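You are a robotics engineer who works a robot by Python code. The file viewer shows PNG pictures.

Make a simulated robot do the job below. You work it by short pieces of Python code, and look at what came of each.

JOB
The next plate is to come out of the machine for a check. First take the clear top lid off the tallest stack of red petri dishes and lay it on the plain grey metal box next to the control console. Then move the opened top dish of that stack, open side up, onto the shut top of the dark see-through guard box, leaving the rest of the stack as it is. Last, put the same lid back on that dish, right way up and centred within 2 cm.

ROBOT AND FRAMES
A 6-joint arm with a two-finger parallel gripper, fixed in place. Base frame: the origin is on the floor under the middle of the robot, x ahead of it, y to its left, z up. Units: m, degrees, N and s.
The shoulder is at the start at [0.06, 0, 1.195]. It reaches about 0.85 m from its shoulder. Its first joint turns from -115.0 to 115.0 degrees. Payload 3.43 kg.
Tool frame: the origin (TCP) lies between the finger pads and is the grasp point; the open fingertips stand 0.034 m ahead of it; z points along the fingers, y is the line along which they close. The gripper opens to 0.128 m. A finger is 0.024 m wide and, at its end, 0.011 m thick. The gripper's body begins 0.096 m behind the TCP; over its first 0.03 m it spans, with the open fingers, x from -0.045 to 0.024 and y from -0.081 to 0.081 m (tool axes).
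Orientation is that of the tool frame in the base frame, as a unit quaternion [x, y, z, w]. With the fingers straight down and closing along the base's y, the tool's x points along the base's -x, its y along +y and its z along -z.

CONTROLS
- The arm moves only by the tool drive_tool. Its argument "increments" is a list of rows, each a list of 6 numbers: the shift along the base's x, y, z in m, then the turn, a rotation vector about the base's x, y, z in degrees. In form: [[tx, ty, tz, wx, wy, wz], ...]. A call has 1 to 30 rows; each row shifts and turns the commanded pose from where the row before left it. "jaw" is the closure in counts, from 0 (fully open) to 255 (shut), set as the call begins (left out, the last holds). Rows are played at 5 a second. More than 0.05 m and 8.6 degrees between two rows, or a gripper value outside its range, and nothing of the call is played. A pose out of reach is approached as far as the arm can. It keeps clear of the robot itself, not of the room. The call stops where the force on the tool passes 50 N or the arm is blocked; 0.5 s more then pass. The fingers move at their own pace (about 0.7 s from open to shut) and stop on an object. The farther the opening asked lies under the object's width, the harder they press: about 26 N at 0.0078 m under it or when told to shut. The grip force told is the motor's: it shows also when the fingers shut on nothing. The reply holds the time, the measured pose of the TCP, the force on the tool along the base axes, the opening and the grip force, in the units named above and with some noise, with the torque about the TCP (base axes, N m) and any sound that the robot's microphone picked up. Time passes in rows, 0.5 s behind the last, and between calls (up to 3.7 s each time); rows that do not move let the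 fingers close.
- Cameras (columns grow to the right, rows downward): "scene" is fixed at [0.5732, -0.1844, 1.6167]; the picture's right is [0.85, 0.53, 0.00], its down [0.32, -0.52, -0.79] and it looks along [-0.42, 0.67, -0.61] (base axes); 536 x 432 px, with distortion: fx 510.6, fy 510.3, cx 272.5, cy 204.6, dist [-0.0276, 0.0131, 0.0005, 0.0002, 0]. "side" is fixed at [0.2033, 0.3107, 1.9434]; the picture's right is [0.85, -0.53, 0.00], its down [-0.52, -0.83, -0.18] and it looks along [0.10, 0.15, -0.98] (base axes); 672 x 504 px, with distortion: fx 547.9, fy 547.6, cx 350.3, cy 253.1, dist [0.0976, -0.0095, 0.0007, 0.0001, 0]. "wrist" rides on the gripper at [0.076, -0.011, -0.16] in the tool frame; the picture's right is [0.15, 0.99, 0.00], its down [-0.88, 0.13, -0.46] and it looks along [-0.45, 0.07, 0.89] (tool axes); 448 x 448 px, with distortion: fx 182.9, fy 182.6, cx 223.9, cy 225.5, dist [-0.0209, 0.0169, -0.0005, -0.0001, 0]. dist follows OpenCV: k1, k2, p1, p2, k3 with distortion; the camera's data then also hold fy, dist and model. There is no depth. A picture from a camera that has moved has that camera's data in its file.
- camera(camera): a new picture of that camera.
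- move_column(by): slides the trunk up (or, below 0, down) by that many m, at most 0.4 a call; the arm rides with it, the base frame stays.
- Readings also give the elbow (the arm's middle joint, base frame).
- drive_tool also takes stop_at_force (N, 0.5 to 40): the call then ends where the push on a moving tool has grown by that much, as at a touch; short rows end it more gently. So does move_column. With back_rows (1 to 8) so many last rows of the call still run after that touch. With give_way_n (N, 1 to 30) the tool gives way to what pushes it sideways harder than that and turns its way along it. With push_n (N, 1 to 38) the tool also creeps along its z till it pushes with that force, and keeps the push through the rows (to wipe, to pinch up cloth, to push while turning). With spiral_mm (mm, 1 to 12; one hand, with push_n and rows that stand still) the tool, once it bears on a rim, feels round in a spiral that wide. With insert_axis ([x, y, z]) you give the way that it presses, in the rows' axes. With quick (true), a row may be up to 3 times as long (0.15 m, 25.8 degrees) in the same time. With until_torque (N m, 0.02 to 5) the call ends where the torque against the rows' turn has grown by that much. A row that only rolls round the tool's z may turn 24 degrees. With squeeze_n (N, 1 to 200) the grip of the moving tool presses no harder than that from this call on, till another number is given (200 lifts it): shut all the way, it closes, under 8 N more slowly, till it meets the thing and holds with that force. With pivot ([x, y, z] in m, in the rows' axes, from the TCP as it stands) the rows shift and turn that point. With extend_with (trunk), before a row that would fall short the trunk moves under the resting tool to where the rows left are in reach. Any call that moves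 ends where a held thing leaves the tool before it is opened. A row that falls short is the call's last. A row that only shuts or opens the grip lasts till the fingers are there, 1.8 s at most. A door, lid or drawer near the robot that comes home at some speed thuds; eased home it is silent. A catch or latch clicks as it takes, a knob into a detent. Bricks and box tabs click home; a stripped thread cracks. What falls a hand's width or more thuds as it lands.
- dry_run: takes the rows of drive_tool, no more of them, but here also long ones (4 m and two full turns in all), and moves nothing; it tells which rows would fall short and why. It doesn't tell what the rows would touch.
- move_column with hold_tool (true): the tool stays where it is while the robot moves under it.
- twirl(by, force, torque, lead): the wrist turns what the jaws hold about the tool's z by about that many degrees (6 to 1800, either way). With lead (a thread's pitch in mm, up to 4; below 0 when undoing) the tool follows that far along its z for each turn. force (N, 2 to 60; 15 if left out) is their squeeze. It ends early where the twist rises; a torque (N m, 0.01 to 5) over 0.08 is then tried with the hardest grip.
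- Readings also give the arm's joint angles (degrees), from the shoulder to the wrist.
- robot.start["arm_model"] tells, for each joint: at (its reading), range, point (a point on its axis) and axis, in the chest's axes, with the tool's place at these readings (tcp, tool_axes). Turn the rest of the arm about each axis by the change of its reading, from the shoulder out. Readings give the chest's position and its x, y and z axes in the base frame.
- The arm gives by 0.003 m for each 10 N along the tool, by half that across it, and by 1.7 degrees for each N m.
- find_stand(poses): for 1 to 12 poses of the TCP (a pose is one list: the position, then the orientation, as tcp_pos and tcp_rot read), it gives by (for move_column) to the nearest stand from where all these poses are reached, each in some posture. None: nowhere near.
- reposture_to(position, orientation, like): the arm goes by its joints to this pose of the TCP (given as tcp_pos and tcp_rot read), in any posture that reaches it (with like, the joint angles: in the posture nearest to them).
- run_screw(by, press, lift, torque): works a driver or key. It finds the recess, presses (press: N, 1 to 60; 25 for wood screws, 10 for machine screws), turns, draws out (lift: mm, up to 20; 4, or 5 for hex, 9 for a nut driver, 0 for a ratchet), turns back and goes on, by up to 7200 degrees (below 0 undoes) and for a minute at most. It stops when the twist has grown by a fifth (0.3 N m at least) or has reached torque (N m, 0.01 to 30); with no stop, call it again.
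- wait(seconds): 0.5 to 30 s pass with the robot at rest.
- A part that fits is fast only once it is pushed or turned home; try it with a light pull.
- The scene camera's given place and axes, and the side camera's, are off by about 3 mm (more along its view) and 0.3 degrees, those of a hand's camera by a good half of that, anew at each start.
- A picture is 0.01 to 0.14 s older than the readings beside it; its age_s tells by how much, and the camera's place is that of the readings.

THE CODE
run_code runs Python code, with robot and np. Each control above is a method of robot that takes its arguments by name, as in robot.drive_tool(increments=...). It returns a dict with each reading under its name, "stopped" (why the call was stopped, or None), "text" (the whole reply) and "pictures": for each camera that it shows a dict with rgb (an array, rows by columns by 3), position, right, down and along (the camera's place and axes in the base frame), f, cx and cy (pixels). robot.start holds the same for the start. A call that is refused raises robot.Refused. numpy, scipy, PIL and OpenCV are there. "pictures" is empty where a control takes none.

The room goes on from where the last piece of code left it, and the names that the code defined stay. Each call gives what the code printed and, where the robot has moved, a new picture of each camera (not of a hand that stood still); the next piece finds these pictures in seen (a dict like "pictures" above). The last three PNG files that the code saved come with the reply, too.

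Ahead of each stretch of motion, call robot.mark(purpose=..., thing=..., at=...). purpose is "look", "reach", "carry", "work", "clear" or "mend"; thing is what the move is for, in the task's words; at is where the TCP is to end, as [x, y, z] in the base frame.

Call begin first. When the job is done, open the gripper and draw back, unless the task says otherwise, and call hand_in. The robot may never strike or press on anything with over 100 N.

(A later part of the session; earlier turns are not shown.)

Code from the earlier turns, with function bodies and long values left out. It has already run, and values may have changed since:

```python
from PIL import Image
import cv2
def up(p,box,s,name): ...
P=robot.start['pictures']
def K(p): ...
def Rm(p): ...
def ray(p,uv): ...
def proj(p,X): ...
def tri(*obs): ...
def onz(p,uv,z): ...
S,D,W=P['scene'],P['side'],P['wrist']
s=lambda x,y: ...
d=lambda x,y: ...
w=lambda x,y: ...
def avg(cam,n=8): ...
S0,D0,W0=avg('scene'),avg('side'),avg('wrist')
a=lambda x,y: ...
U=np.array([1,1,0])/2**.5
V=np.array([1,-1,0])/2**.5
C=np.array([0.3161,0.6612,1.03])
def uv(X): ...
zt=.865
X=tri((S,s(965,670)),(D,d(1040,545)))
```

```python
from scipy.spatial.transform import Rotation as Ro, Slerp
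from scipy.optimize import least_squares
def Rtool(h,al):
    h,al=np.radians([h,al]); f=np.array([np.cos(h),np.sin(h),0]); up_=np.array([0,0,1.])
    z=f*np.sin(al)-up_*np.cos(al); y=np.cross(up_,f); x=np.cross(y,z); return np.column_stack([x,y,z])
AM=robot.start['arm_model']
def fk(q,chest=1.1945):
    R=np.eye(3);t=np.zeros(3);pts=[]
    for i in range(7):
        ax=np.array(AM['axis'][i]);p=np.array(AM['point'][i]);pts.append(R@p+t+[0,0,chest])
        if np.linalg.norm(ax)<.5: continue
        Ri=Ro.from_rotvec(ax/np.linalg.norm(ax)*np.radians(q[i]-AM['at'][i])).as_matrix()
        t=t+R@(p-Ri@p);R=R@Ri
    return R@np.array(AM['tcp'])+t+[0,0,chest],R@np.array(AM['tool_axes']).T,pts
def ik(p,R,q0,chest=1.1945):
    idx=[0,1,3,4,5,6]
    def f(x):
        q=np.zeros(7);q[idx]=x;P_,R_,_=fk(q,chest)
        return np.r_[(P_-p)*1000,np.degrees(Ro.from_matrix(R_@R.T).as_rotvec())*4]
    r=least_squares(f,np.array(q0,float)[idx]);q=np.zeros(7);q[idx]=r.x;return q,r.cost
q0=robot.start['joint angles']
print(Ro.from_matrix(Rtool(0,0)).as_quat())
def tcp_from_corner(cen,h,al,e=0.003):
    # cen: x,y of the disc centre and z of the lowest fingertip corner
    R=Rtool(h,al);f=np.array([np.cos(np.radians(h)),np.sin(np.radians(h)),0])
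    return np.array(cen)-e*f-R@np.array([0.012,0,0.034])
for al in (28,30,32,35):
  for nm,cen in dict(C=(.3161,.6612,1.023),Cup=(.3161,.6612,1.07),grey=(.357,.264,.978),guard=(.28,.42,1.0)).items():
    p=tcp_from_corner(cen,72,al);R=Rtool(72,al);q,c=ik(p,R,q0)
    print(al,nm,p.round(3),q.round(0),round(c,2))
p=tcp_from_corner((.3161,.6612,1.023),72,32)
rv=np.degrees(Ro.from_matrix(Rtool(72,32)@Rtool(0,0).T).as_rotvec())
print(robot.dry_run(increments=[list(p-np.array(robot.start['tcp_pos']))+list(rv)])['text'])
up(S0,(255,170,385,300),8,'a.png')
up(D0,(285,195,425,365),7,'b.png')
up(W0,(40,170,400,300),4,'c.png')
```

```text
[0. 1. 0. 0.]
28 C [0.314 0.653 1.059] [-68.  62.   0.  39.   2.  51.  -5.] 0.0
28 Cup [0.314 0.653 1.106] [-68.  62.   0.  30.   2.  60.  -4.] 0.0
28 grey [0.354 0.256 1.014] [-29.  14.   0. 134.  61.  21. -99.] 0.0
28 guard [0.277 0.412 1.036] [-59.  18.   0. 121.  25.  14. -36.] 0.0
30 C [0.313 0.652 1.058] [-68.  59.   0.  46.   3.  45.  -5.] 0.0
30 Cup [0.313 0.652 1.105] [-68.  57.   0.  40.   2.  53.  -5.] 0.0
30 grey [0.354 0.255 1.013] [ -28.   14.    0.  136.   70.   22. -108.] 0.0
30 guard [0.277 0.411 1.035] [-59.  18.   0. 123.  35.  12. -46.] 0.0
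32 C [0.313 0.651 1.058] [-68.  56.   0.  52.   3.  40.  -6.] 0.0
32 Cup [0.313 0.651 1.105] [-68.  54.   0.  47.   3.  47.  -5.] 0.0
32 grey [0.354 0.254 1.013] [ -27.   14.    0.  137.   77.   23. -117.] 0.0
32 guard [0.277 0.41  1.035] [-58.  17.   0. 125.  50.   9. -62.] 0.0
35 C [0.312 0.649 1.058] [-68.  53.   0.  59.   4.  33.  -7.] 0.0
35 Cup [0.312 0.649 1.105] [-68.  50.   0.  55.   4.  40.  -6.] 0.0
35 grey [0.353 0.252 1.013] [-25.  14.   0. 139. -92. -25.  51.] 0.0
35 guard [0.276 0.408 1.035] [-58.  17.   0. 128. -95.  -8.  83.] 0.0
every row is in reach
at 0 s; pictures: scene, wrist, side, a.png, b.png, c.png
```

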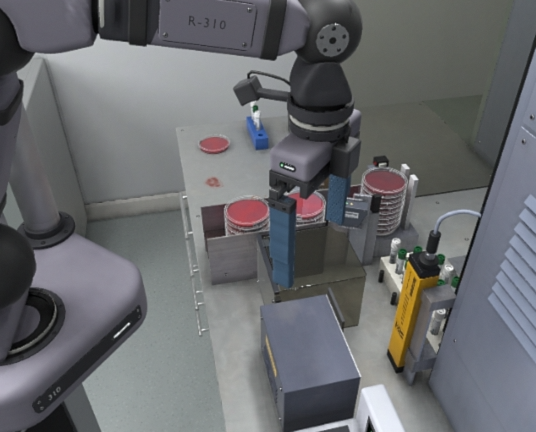

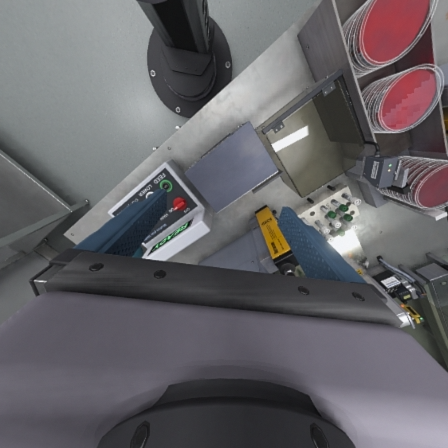

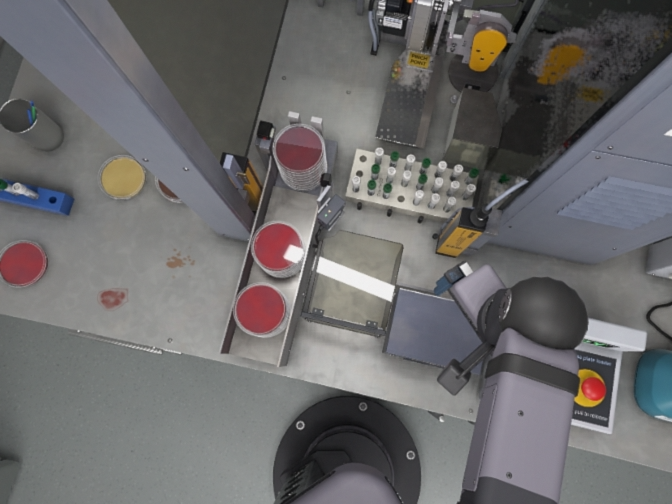

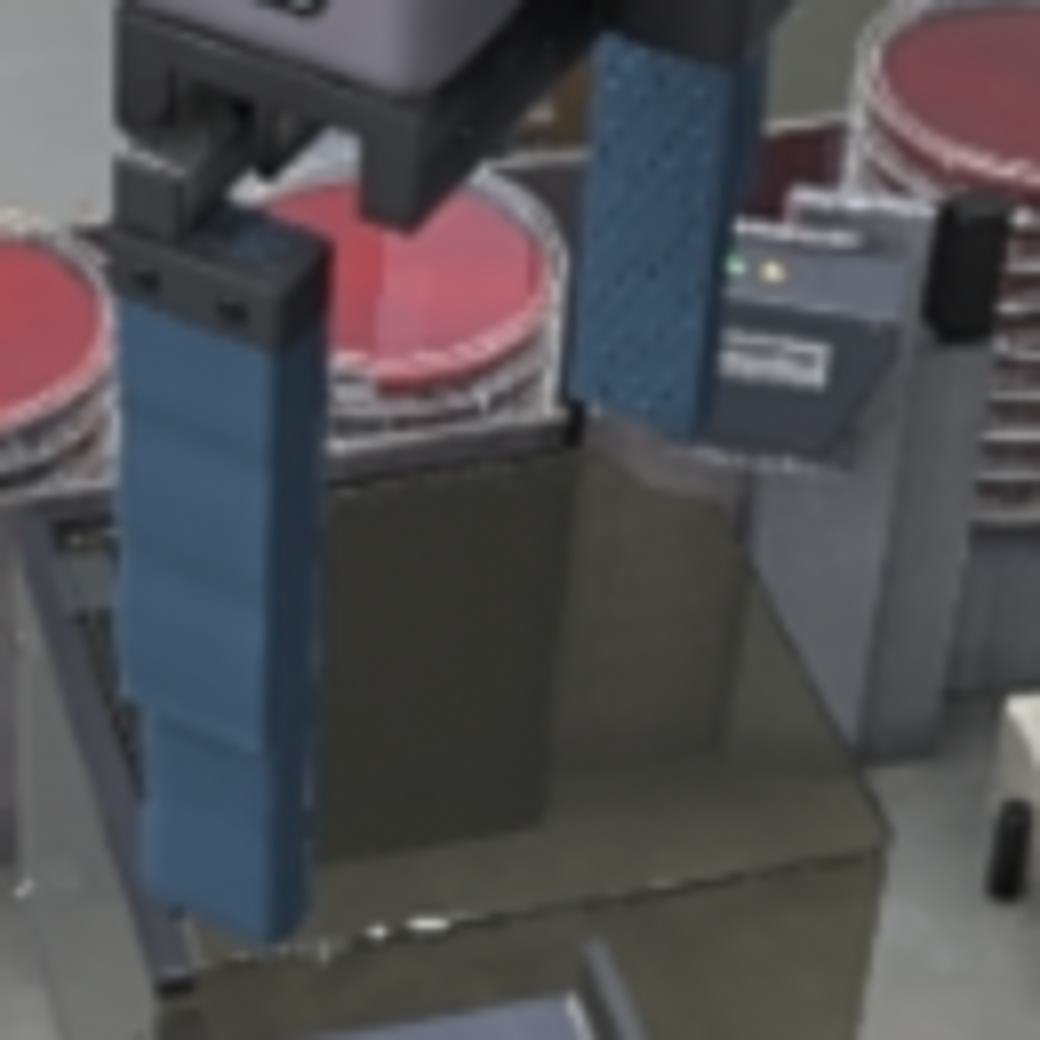

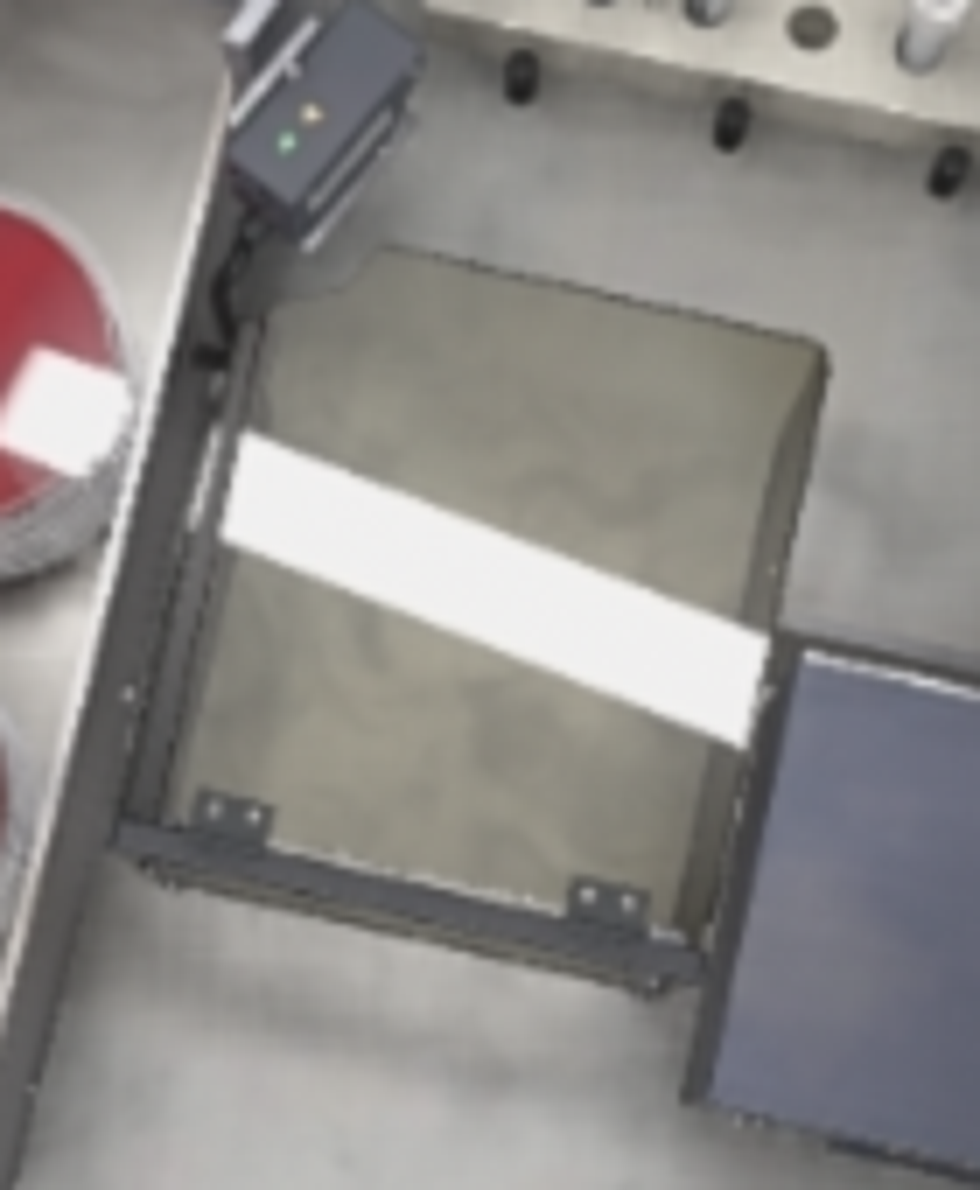

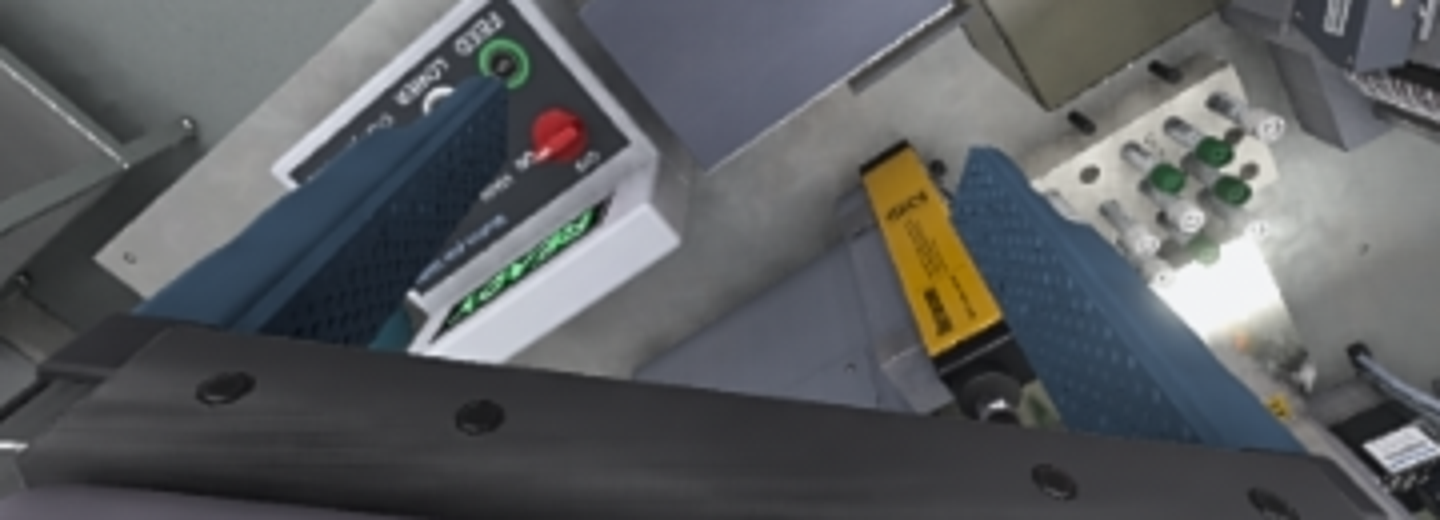

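```python
def overlay(p,box,sc,name,curves,pts=()):
    im=np.array(Image.fromarray(p['rgb']).crop(box).resize(((box[2]-box[0])*sc,(box[3]-box[1])*sc),Image.BICUBIC))
    for X,col in curves:
        q=(proj(p,X)-box[:2]+.5)*sc-.5
        cv2.polylines(im,[np.round(q*16).astype(np.int32)],False,col,1,cv2.LINE_AA,4)
    for X,col in pts:
        for q in (proj(p,X)-box[:2]+.5)*sc-.5: cv2.circle(im,tuple(np.round(q).astype(int)),2,col,-1)
    Image.fromarray(im).save(name)
def circ(c,r,n=73,a0=0,a1=360):
    t=np.radians(np.linspace(a0,a1,n));return np.array(c)+r*np.c_[np.cos(t),np.sin(t),0*t]
def fingers(pos,R,wd):
    out=[]
    for sg in (-1,1):
        y=sg*wd/2;y2=sg*(wd/2+.011)
        L=np.array([[.012,y,-.06],[.012,y,.034],[-.012,y,.034],[-.012,y,-.06],[-.012,y,.034],[-.012,y2,.034],[.012,y2,.034],[.012,y,.034]])
        out.append((L@R.T+pos,(255,255,0)))
    return out
pos=np.array(robot.start['tcp_pos']);R0=Ro.from_quat(robot.start['tcp_rot']).as_matrix()
F=fingers(pos,R0,.128)
lid=[(circ((.3161,.6612,1.030),.0455),(0,255,0))]
overlay(S0,(255,150,425,300),7,'a.png',F,[(circ((.3161,.6612,1.030),.0455,37),(0,255,0))])
overlay(D0,(255,105,345,205),10,'b.png',F,[(circ((.3161,.6612,1.030),.0455,37),(0,255,0))])
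overlay(W0,(110,170,340,280),6,'c.png',F)
```

```text
at 0 s; pictures: a.png, b.png, c.png
```

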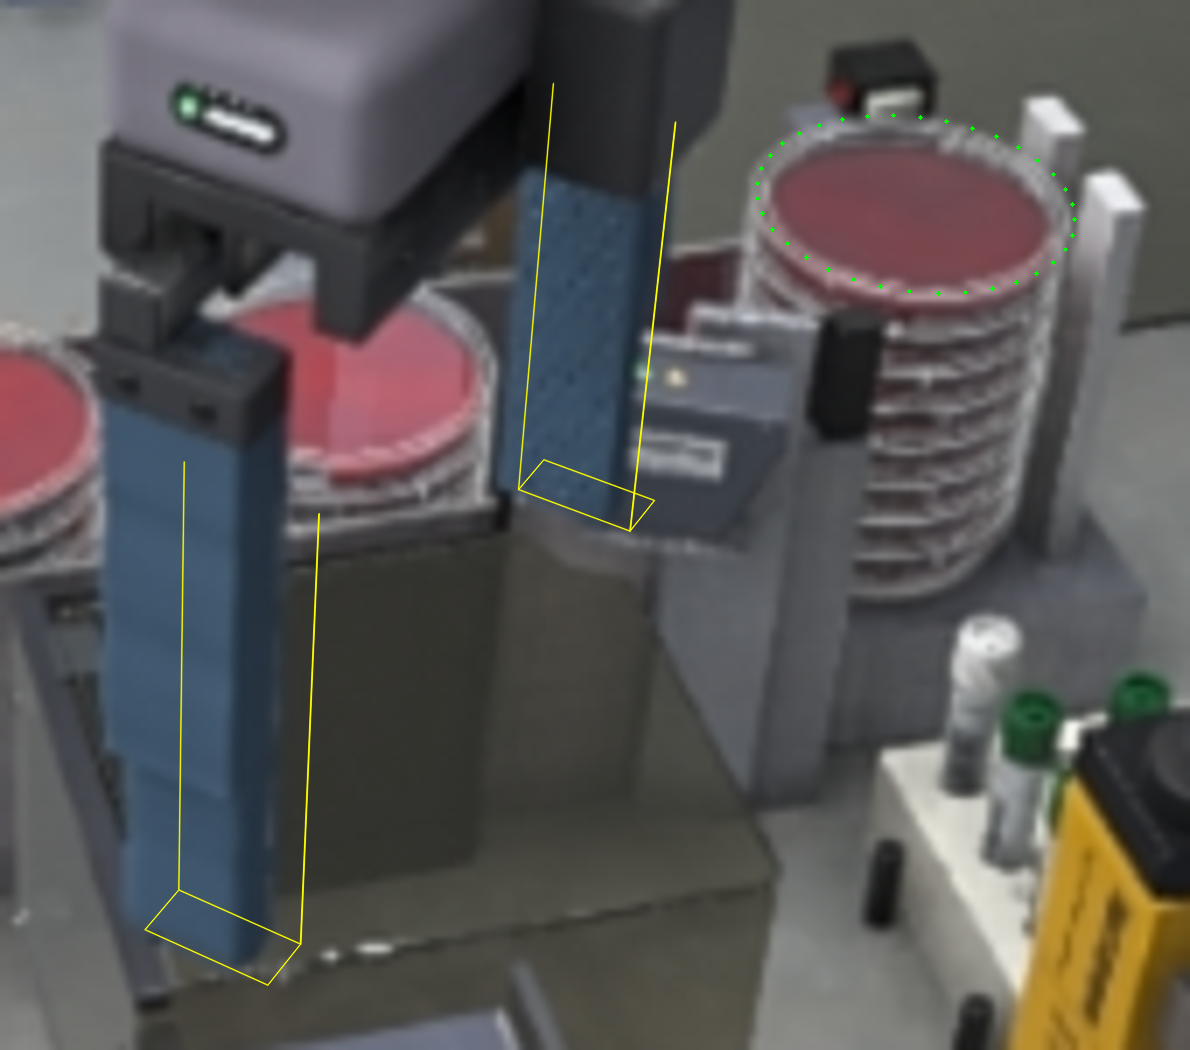

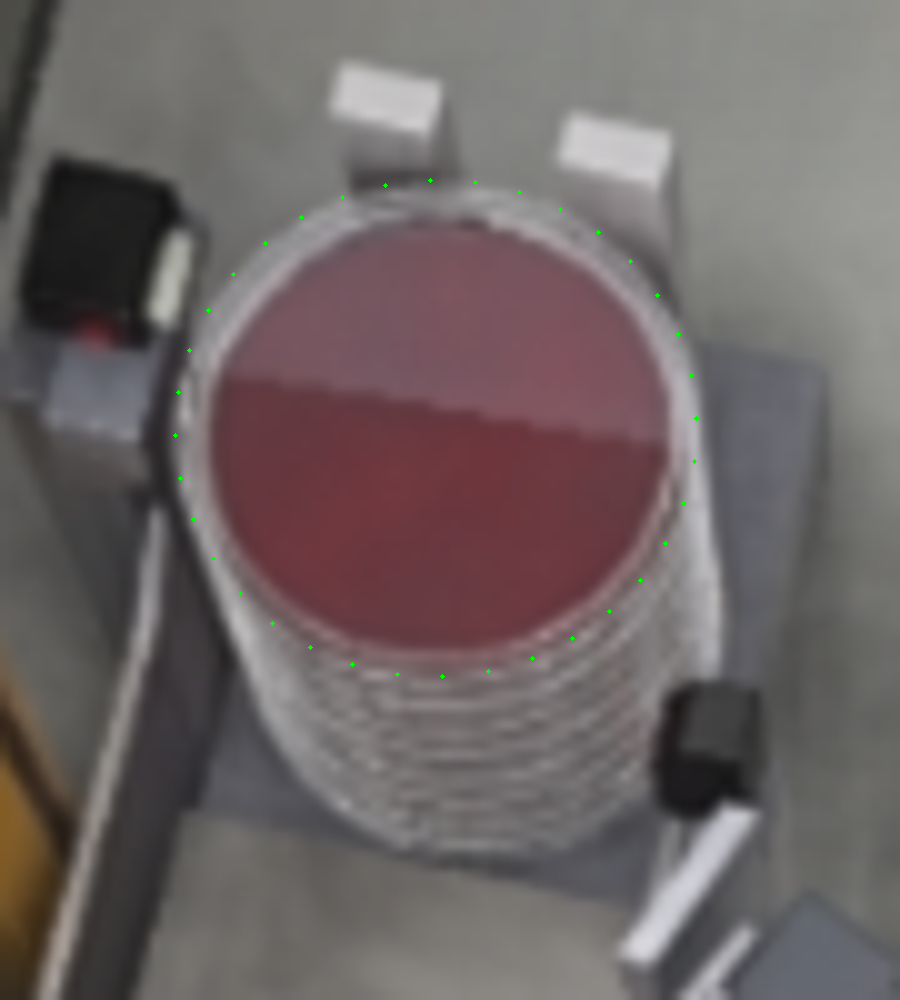

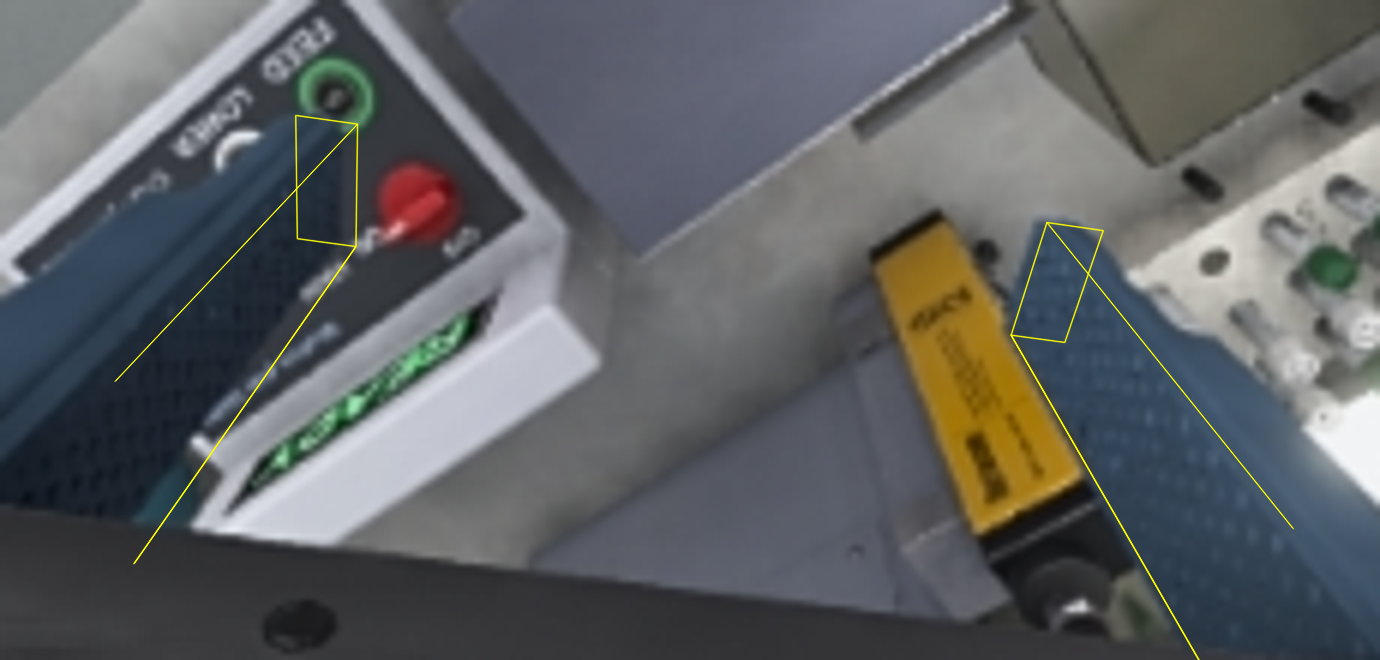

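```python
cur=dict(p=np.array(robot.start['tcp_pos']),R=R0,q=np.array(q0))
cur['p']=np.array([0.364,0.252,1.210])
def path(wps,v=0.16,wv=32,nmin=3,smooth=True):
    # wps: list of (pos,R); one flowing path, eased at both ends
    ps=[cur['p']]+[np.array(w_[0],float) for w_ in wps];Rs=Ro.from_matrix([cur['R']]+[w_[1] for w_ in wps])
    seg=[max(np.linalg.norm(ps[i+1]-ps[i])/v,np.degrees((Rs[i+1]*Rs[i].inv()).magnitude())/wv,1e-4) for i in range(len(wps))]
    T=np.r_[0,np.cumsum(seg)];n=max(nmin,int(np.ceil(T[-1]*5*1.25)))
    wgt=np.minimum(1,np.minimum(np.arange(n)+.7,n-np.arange(n)-.3)/2.2) if smooth else np.ones(n)
    ts=np.minimum(np.cumsum(wgt)/wgt.sum()*T[-1],T[-1])
    Pp=np.array([np.interp(ts,T,np.array(ps)[:,k]) for k in range(3)]).T;RR=Slerp(T,Rs)(ts)
    rows=[];pp=cur['p'];Rp=Ro.from_matrix(cur['R'])
    for i in range(n):
        rows.append([float(x) for x in np.r_[Pp[i]-pp,np.degrees((RR[i]*Rp.inv()).as_rotvec())]]);pp=Pp[i];Rp=RR[i]
    return rows,Pp,RR
def check(wps,**k):
    rows,Pp,RR=path(wps,**k);q=cur['q']
    for i in range(len(rows)):
        q,c=ik(Pp[i],RR[i].as_matrix(),q);print(Pp[i].round(3),q.round(0),round(c,1))
    print(robot.dry_run(increments=rows)['text'])
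log=[]
def go(wps,v=0.16,wv=32,nmin=3,hold=0,**k):
    rows,Pp,RR=path(wps,v,wv,nmin)
    r=robot.drive_tool(increments=rows+[[0]*6]*hold,**k);log.append(r)
    if r['stopped']: cur['p']=np.array(r['tcp_pos']);cur['R']=Ro.from_quat(r['tcp_rot']).as_matrix()
    else: cur['p']=Pp[-1];cur['R']=RR[-1].as_matrix()
    cur['q']=np.array(r['joint angles']);print(r['text']);print('cmd',cur['p'].round(4),'rot err',np.degrees((Ro.from_quat(r['tcp_rot'])*Ro.from_matrix(cur['R']).inv()).as_rotvec()).round(2));return r
H,AL=72,29
RG=Rtool(H,AL)
wp=[((0.30,0.52,1.15),RG)]
check(wp)
```

```text
[0.363 0.258 1.209] [-40.  11.   0.  90.  -0.  79.  39.] 0.0
[0.359 0.273 1.205] [-42.  11.   0.  90.  -0.  77.  37.] 0.0
[0.355 0.292 1.201] [-45.  11.   0.  91.  -0.  74.  35.] 0.0
[0.35  0.31  1.197] [-47.  11.   0.  92.  -0.  71.  32.] 0.0
[0.346 0.329 1.193] [-49.  12.   0.  92.  -1.  67.  29.] 0.0
[0.341 0.348 1.188] [-51.  12.   0.  92.  -1.  64.  26.] 0.0
[0.337 0.367 1.184] [-53.  13.   0.  92.  -1.  61.  23.] 0.0
[0.332 0.386 1.18 ] [-55.  14.   0.  92.  -0.  58.  20.] 0.0
[0.327 0.405 1.176] [-57.  15.   0.  92.  -0.  55.  16.] 0.0
[0.323 0.424 1.172] [-58.  16.   0.  92.   0.  52.  12.] 0.0
[0.318 0.443 1.167] [-59.  18.   0.  91.   1.  50.   8.] 0.0
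[0.314 0.462 1.163] [-61.  19.   0.  91.   2.  47.   4.] 0.0
[0.309 0.48  1.159] [-62.  21.   0.  90.   3.  44.  -1.] 0.0
[0.305 0.499 1.155] [-63.  23.   0.  88.   4.  42.  -6.] 0.0
[0.301 0.514 1.151] [-63.  24.   0.  87.   6.  40. -11.] 0.0
[0.3  0.52 1.15] [-63.  25.   0.  87.   7.  40. -13.] 0.0
every row is in reach
at 0 s; pictures: scene, wrist, side
```

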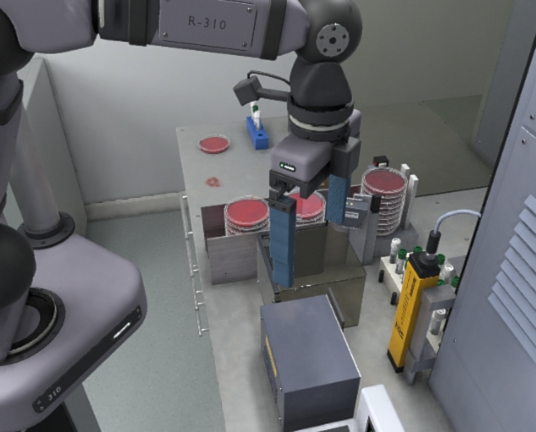

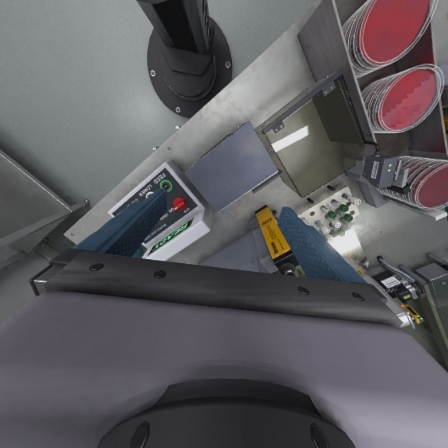

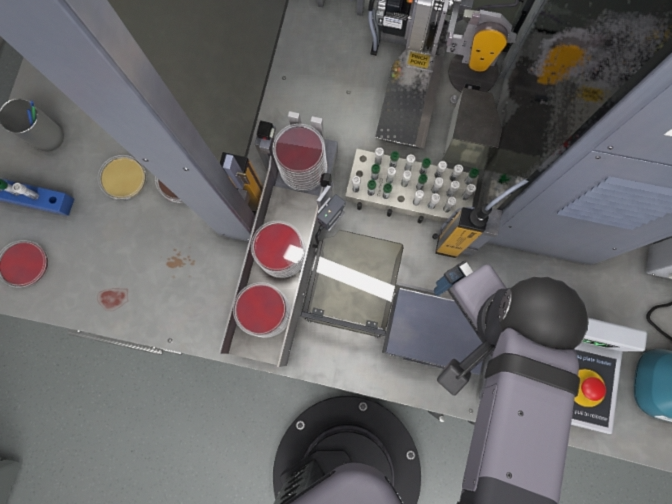

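```python
robot.mark(purpose="reach",thing="clear top lid of the tallest stack",at=[0.30,0.53,1.145])
r=go([((0.30,0.53,1.145),RG)],jaw=40)
S1,D1,W1=avg('scene'),avg('side'),avg('wrist');r1=r
up(W1,(100,80,400,300),5,'a.png')
```

```text
time: 3.6
tcp_pos: [0.3005, 0.5289, 1.1462]
tcp_rot: [-0.568, 0.784, 0.145, 0.202]
ft_force: [0.0, 0.1, 0.2]
torque: [-0.01, 0.01, 0.03]
gripper_width: 0.1078
finger_force: 0.1
joint angles: [-63.9, 26.9, 0.0, 84.5, 5.7, 40.0, -11.2]
elbow: [0.1317, 0.1489, 1.4461]
joints allow a turn about the tool's z of: [180.0, -160.0]
trunk travel left (down, up): [-0.875, 0.115]
chest position: [-0.0001, -0.0001, 1.1945]
chest axes: [[1.0, 0.0, 0.0001], [0.0, 1.0, 0.0001], [-0.0001, -0.0001, 1.0]]
cmd [0.3   0.53  1.145] rot err [-0.22 -0.06 -0.19]
at 4 s; pictures: scene, wrist, side, a.png
```

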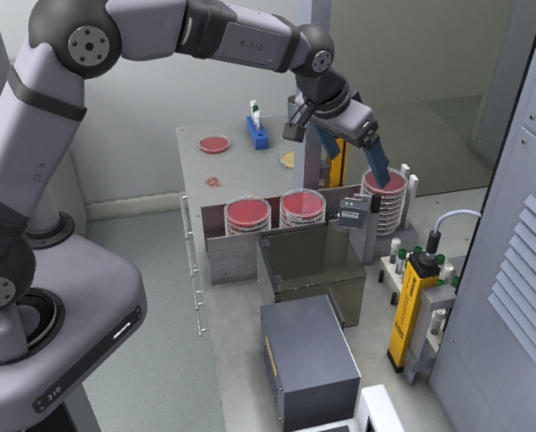

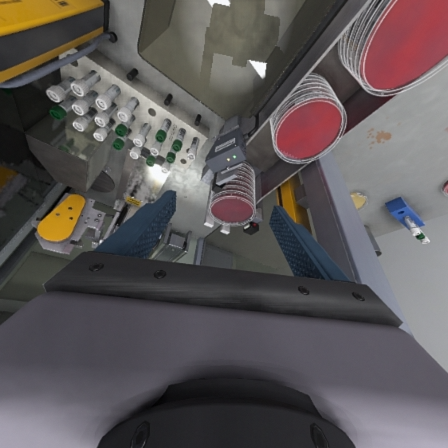

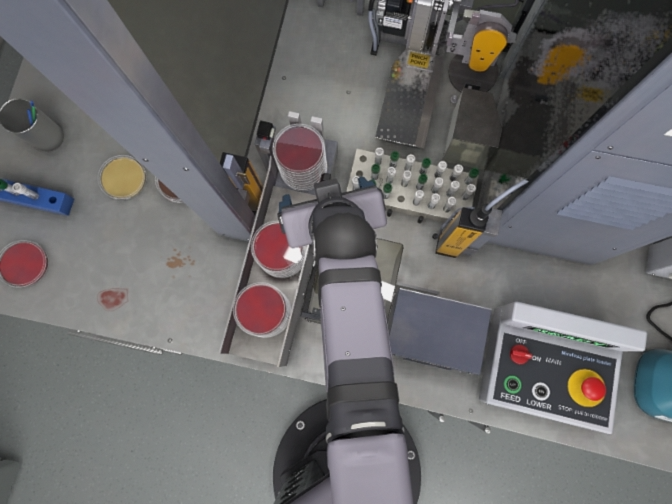

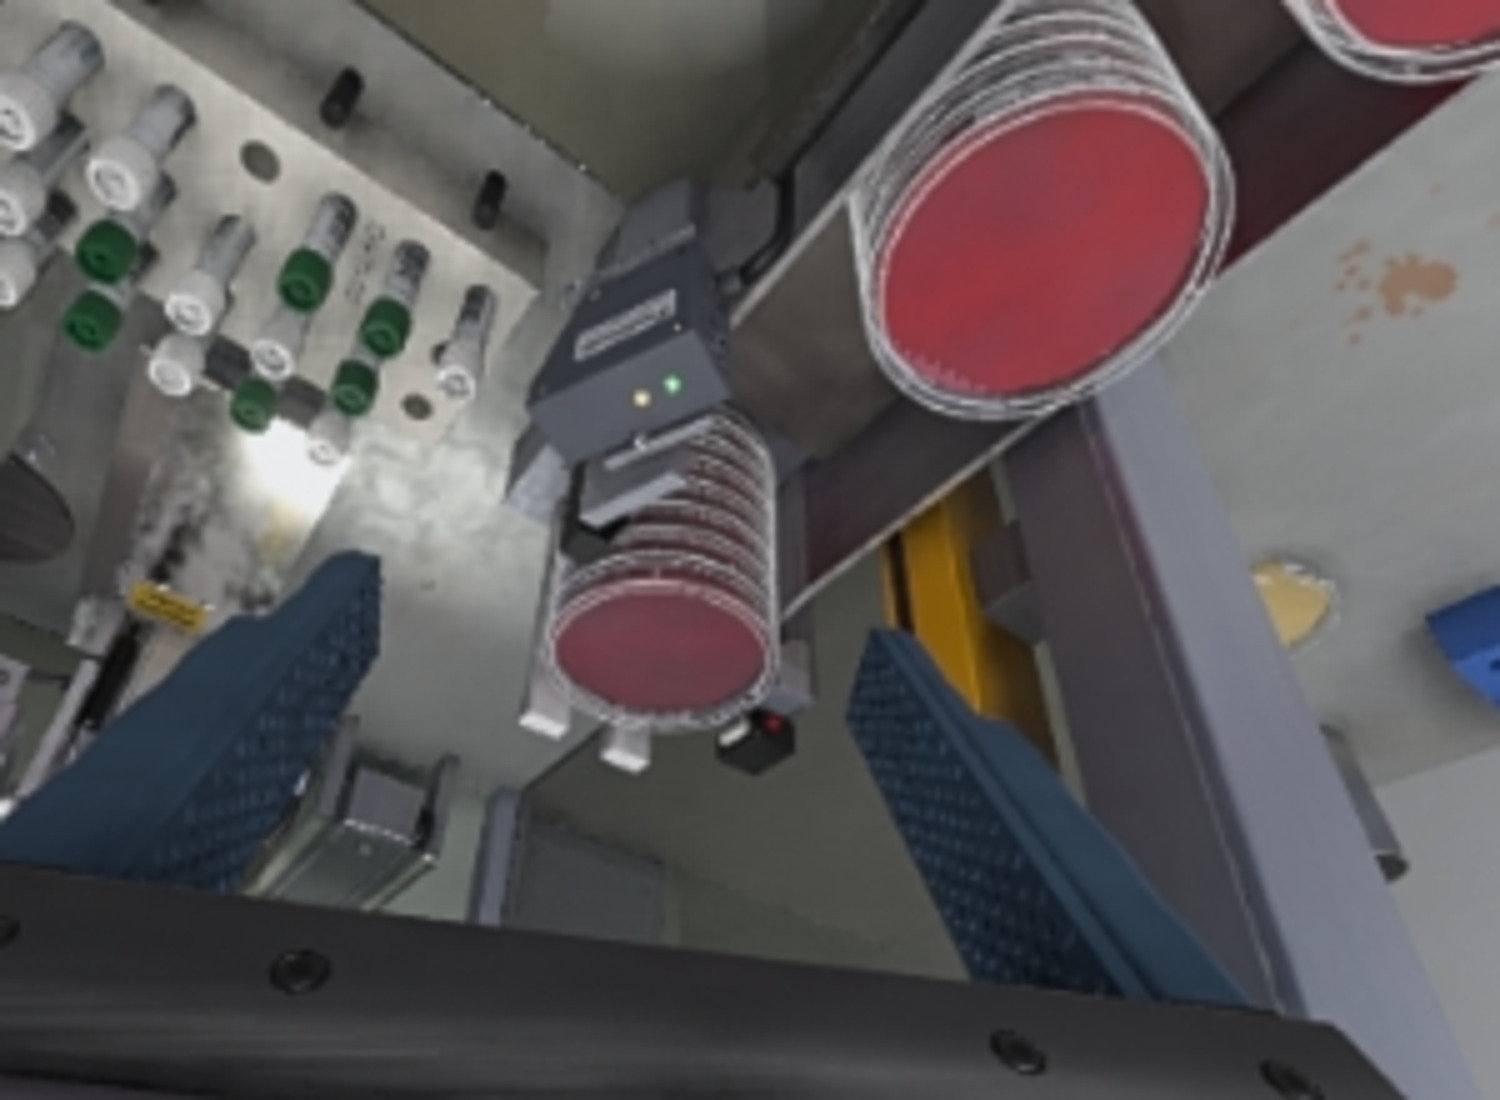

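```python
up(S1,(270,70,430,230),7,'a.png')
up(D1,(205,100,405,280),6,'b.png')
up(W1,(190,120,340,260),8,'c.png')
```

```text
at 4 s; pictures: a.png, b.png, c.png
```

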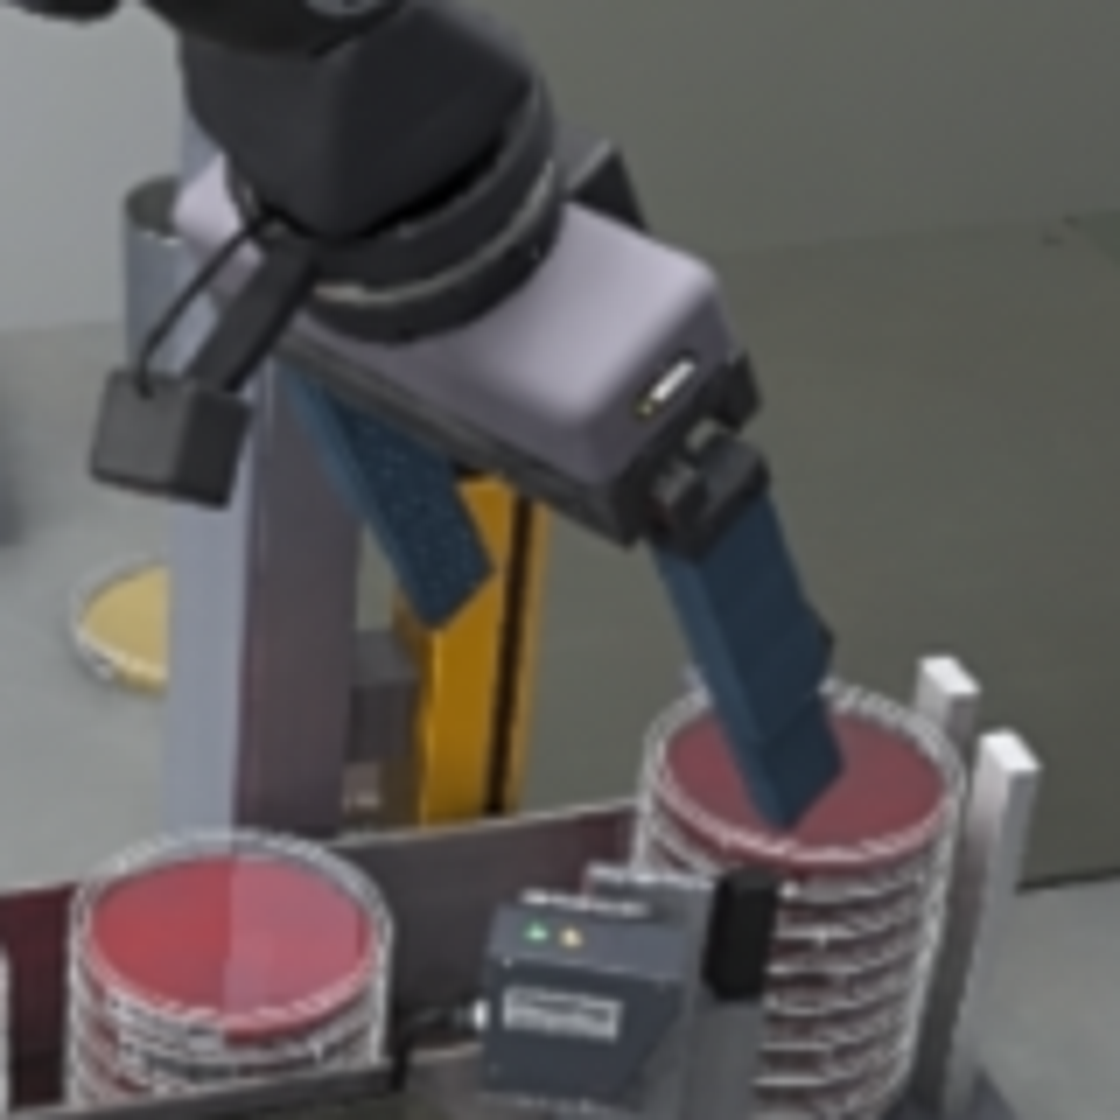

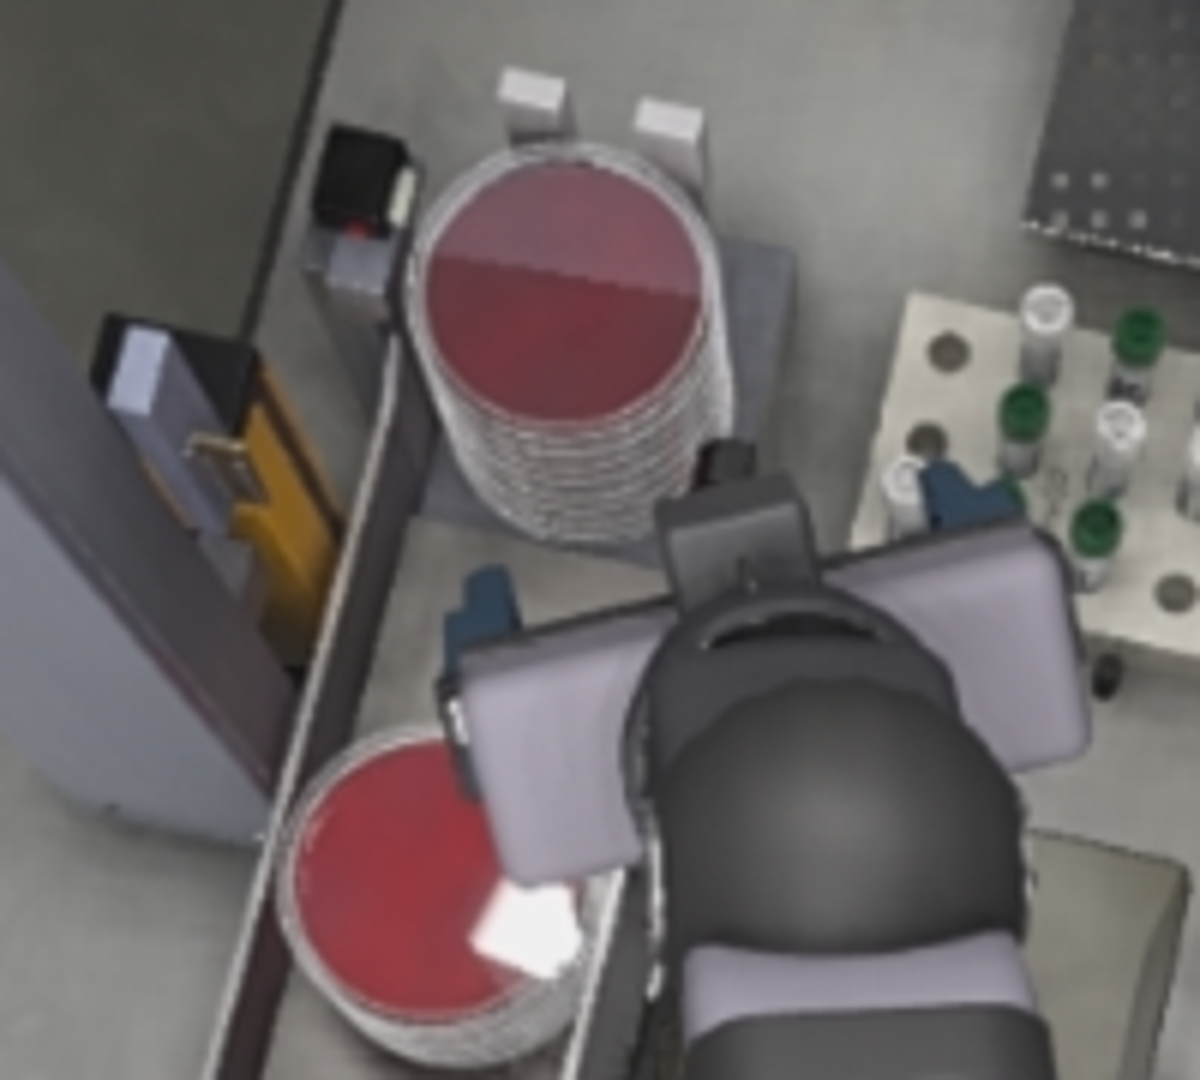

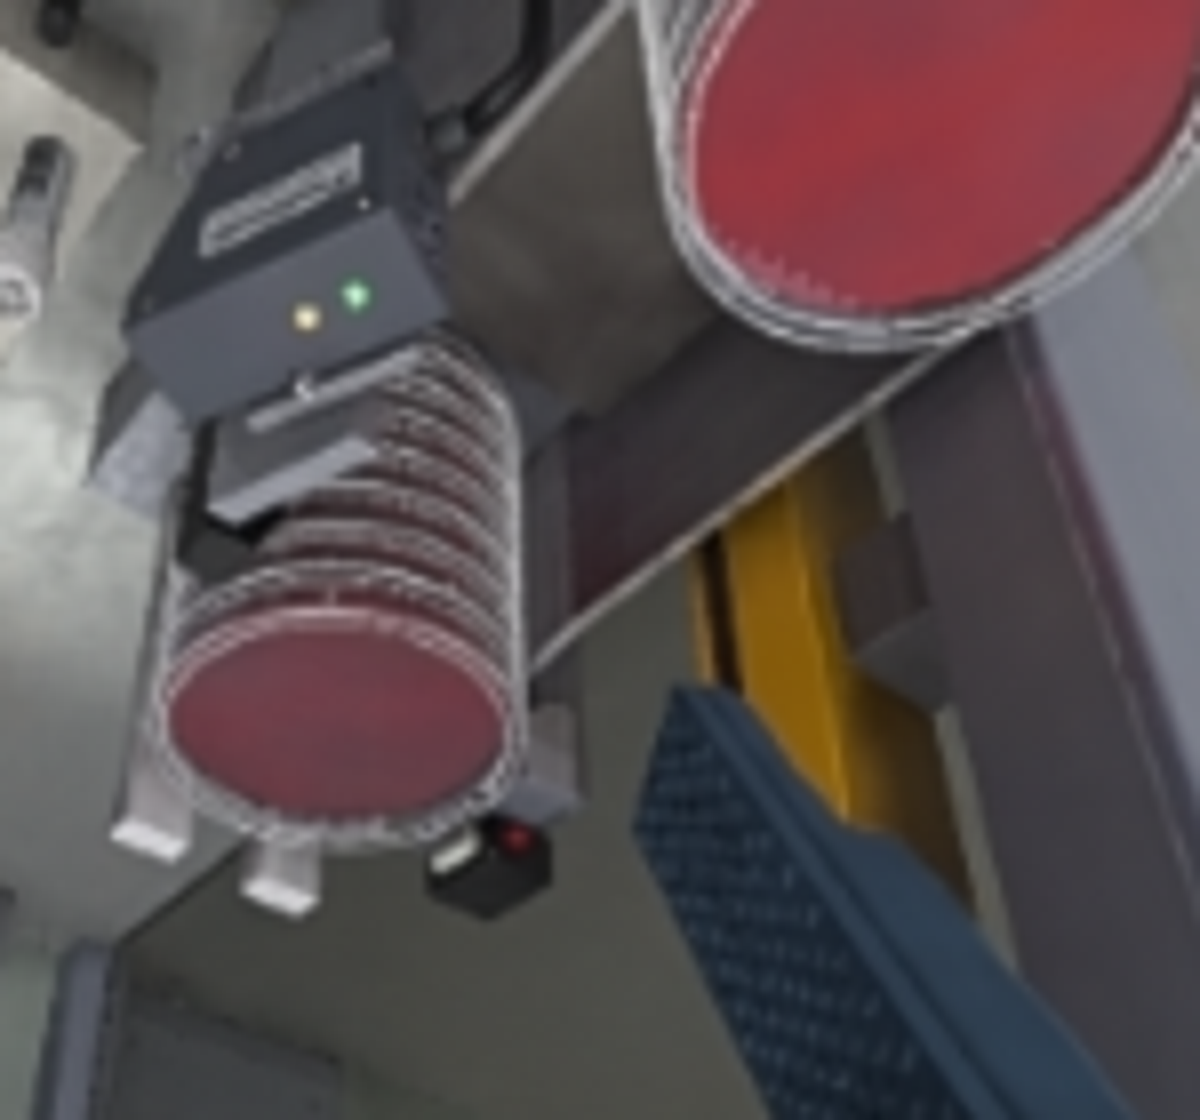

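```python
for i in range(3):
    rr=robot.camera(camera='wrist');print(rr['text'][:200].replace('\n',' | '),rr['pictures']['wrist']['position'],rr['pictures']['wrist']['along'])
up(W1,(140,170,320,260),8,'a.png')
up(W0,(140,170,320,260),8,'b.png')
up(W1,(20,0,260,180),5,'c.png')
```

```text
taken [0.2666 0.388  1.2504] [ 0.1964  0.8048 -0.5601]
taken [0.2666 0.388  1.2504] [ 0.1964  0.8048 -0.5601]
taken [0.2666 0.388  1.2504] [ 0.1964  0.8048 -0.5601]
at 4 s; pictures: a.png, b.png, c.png
```

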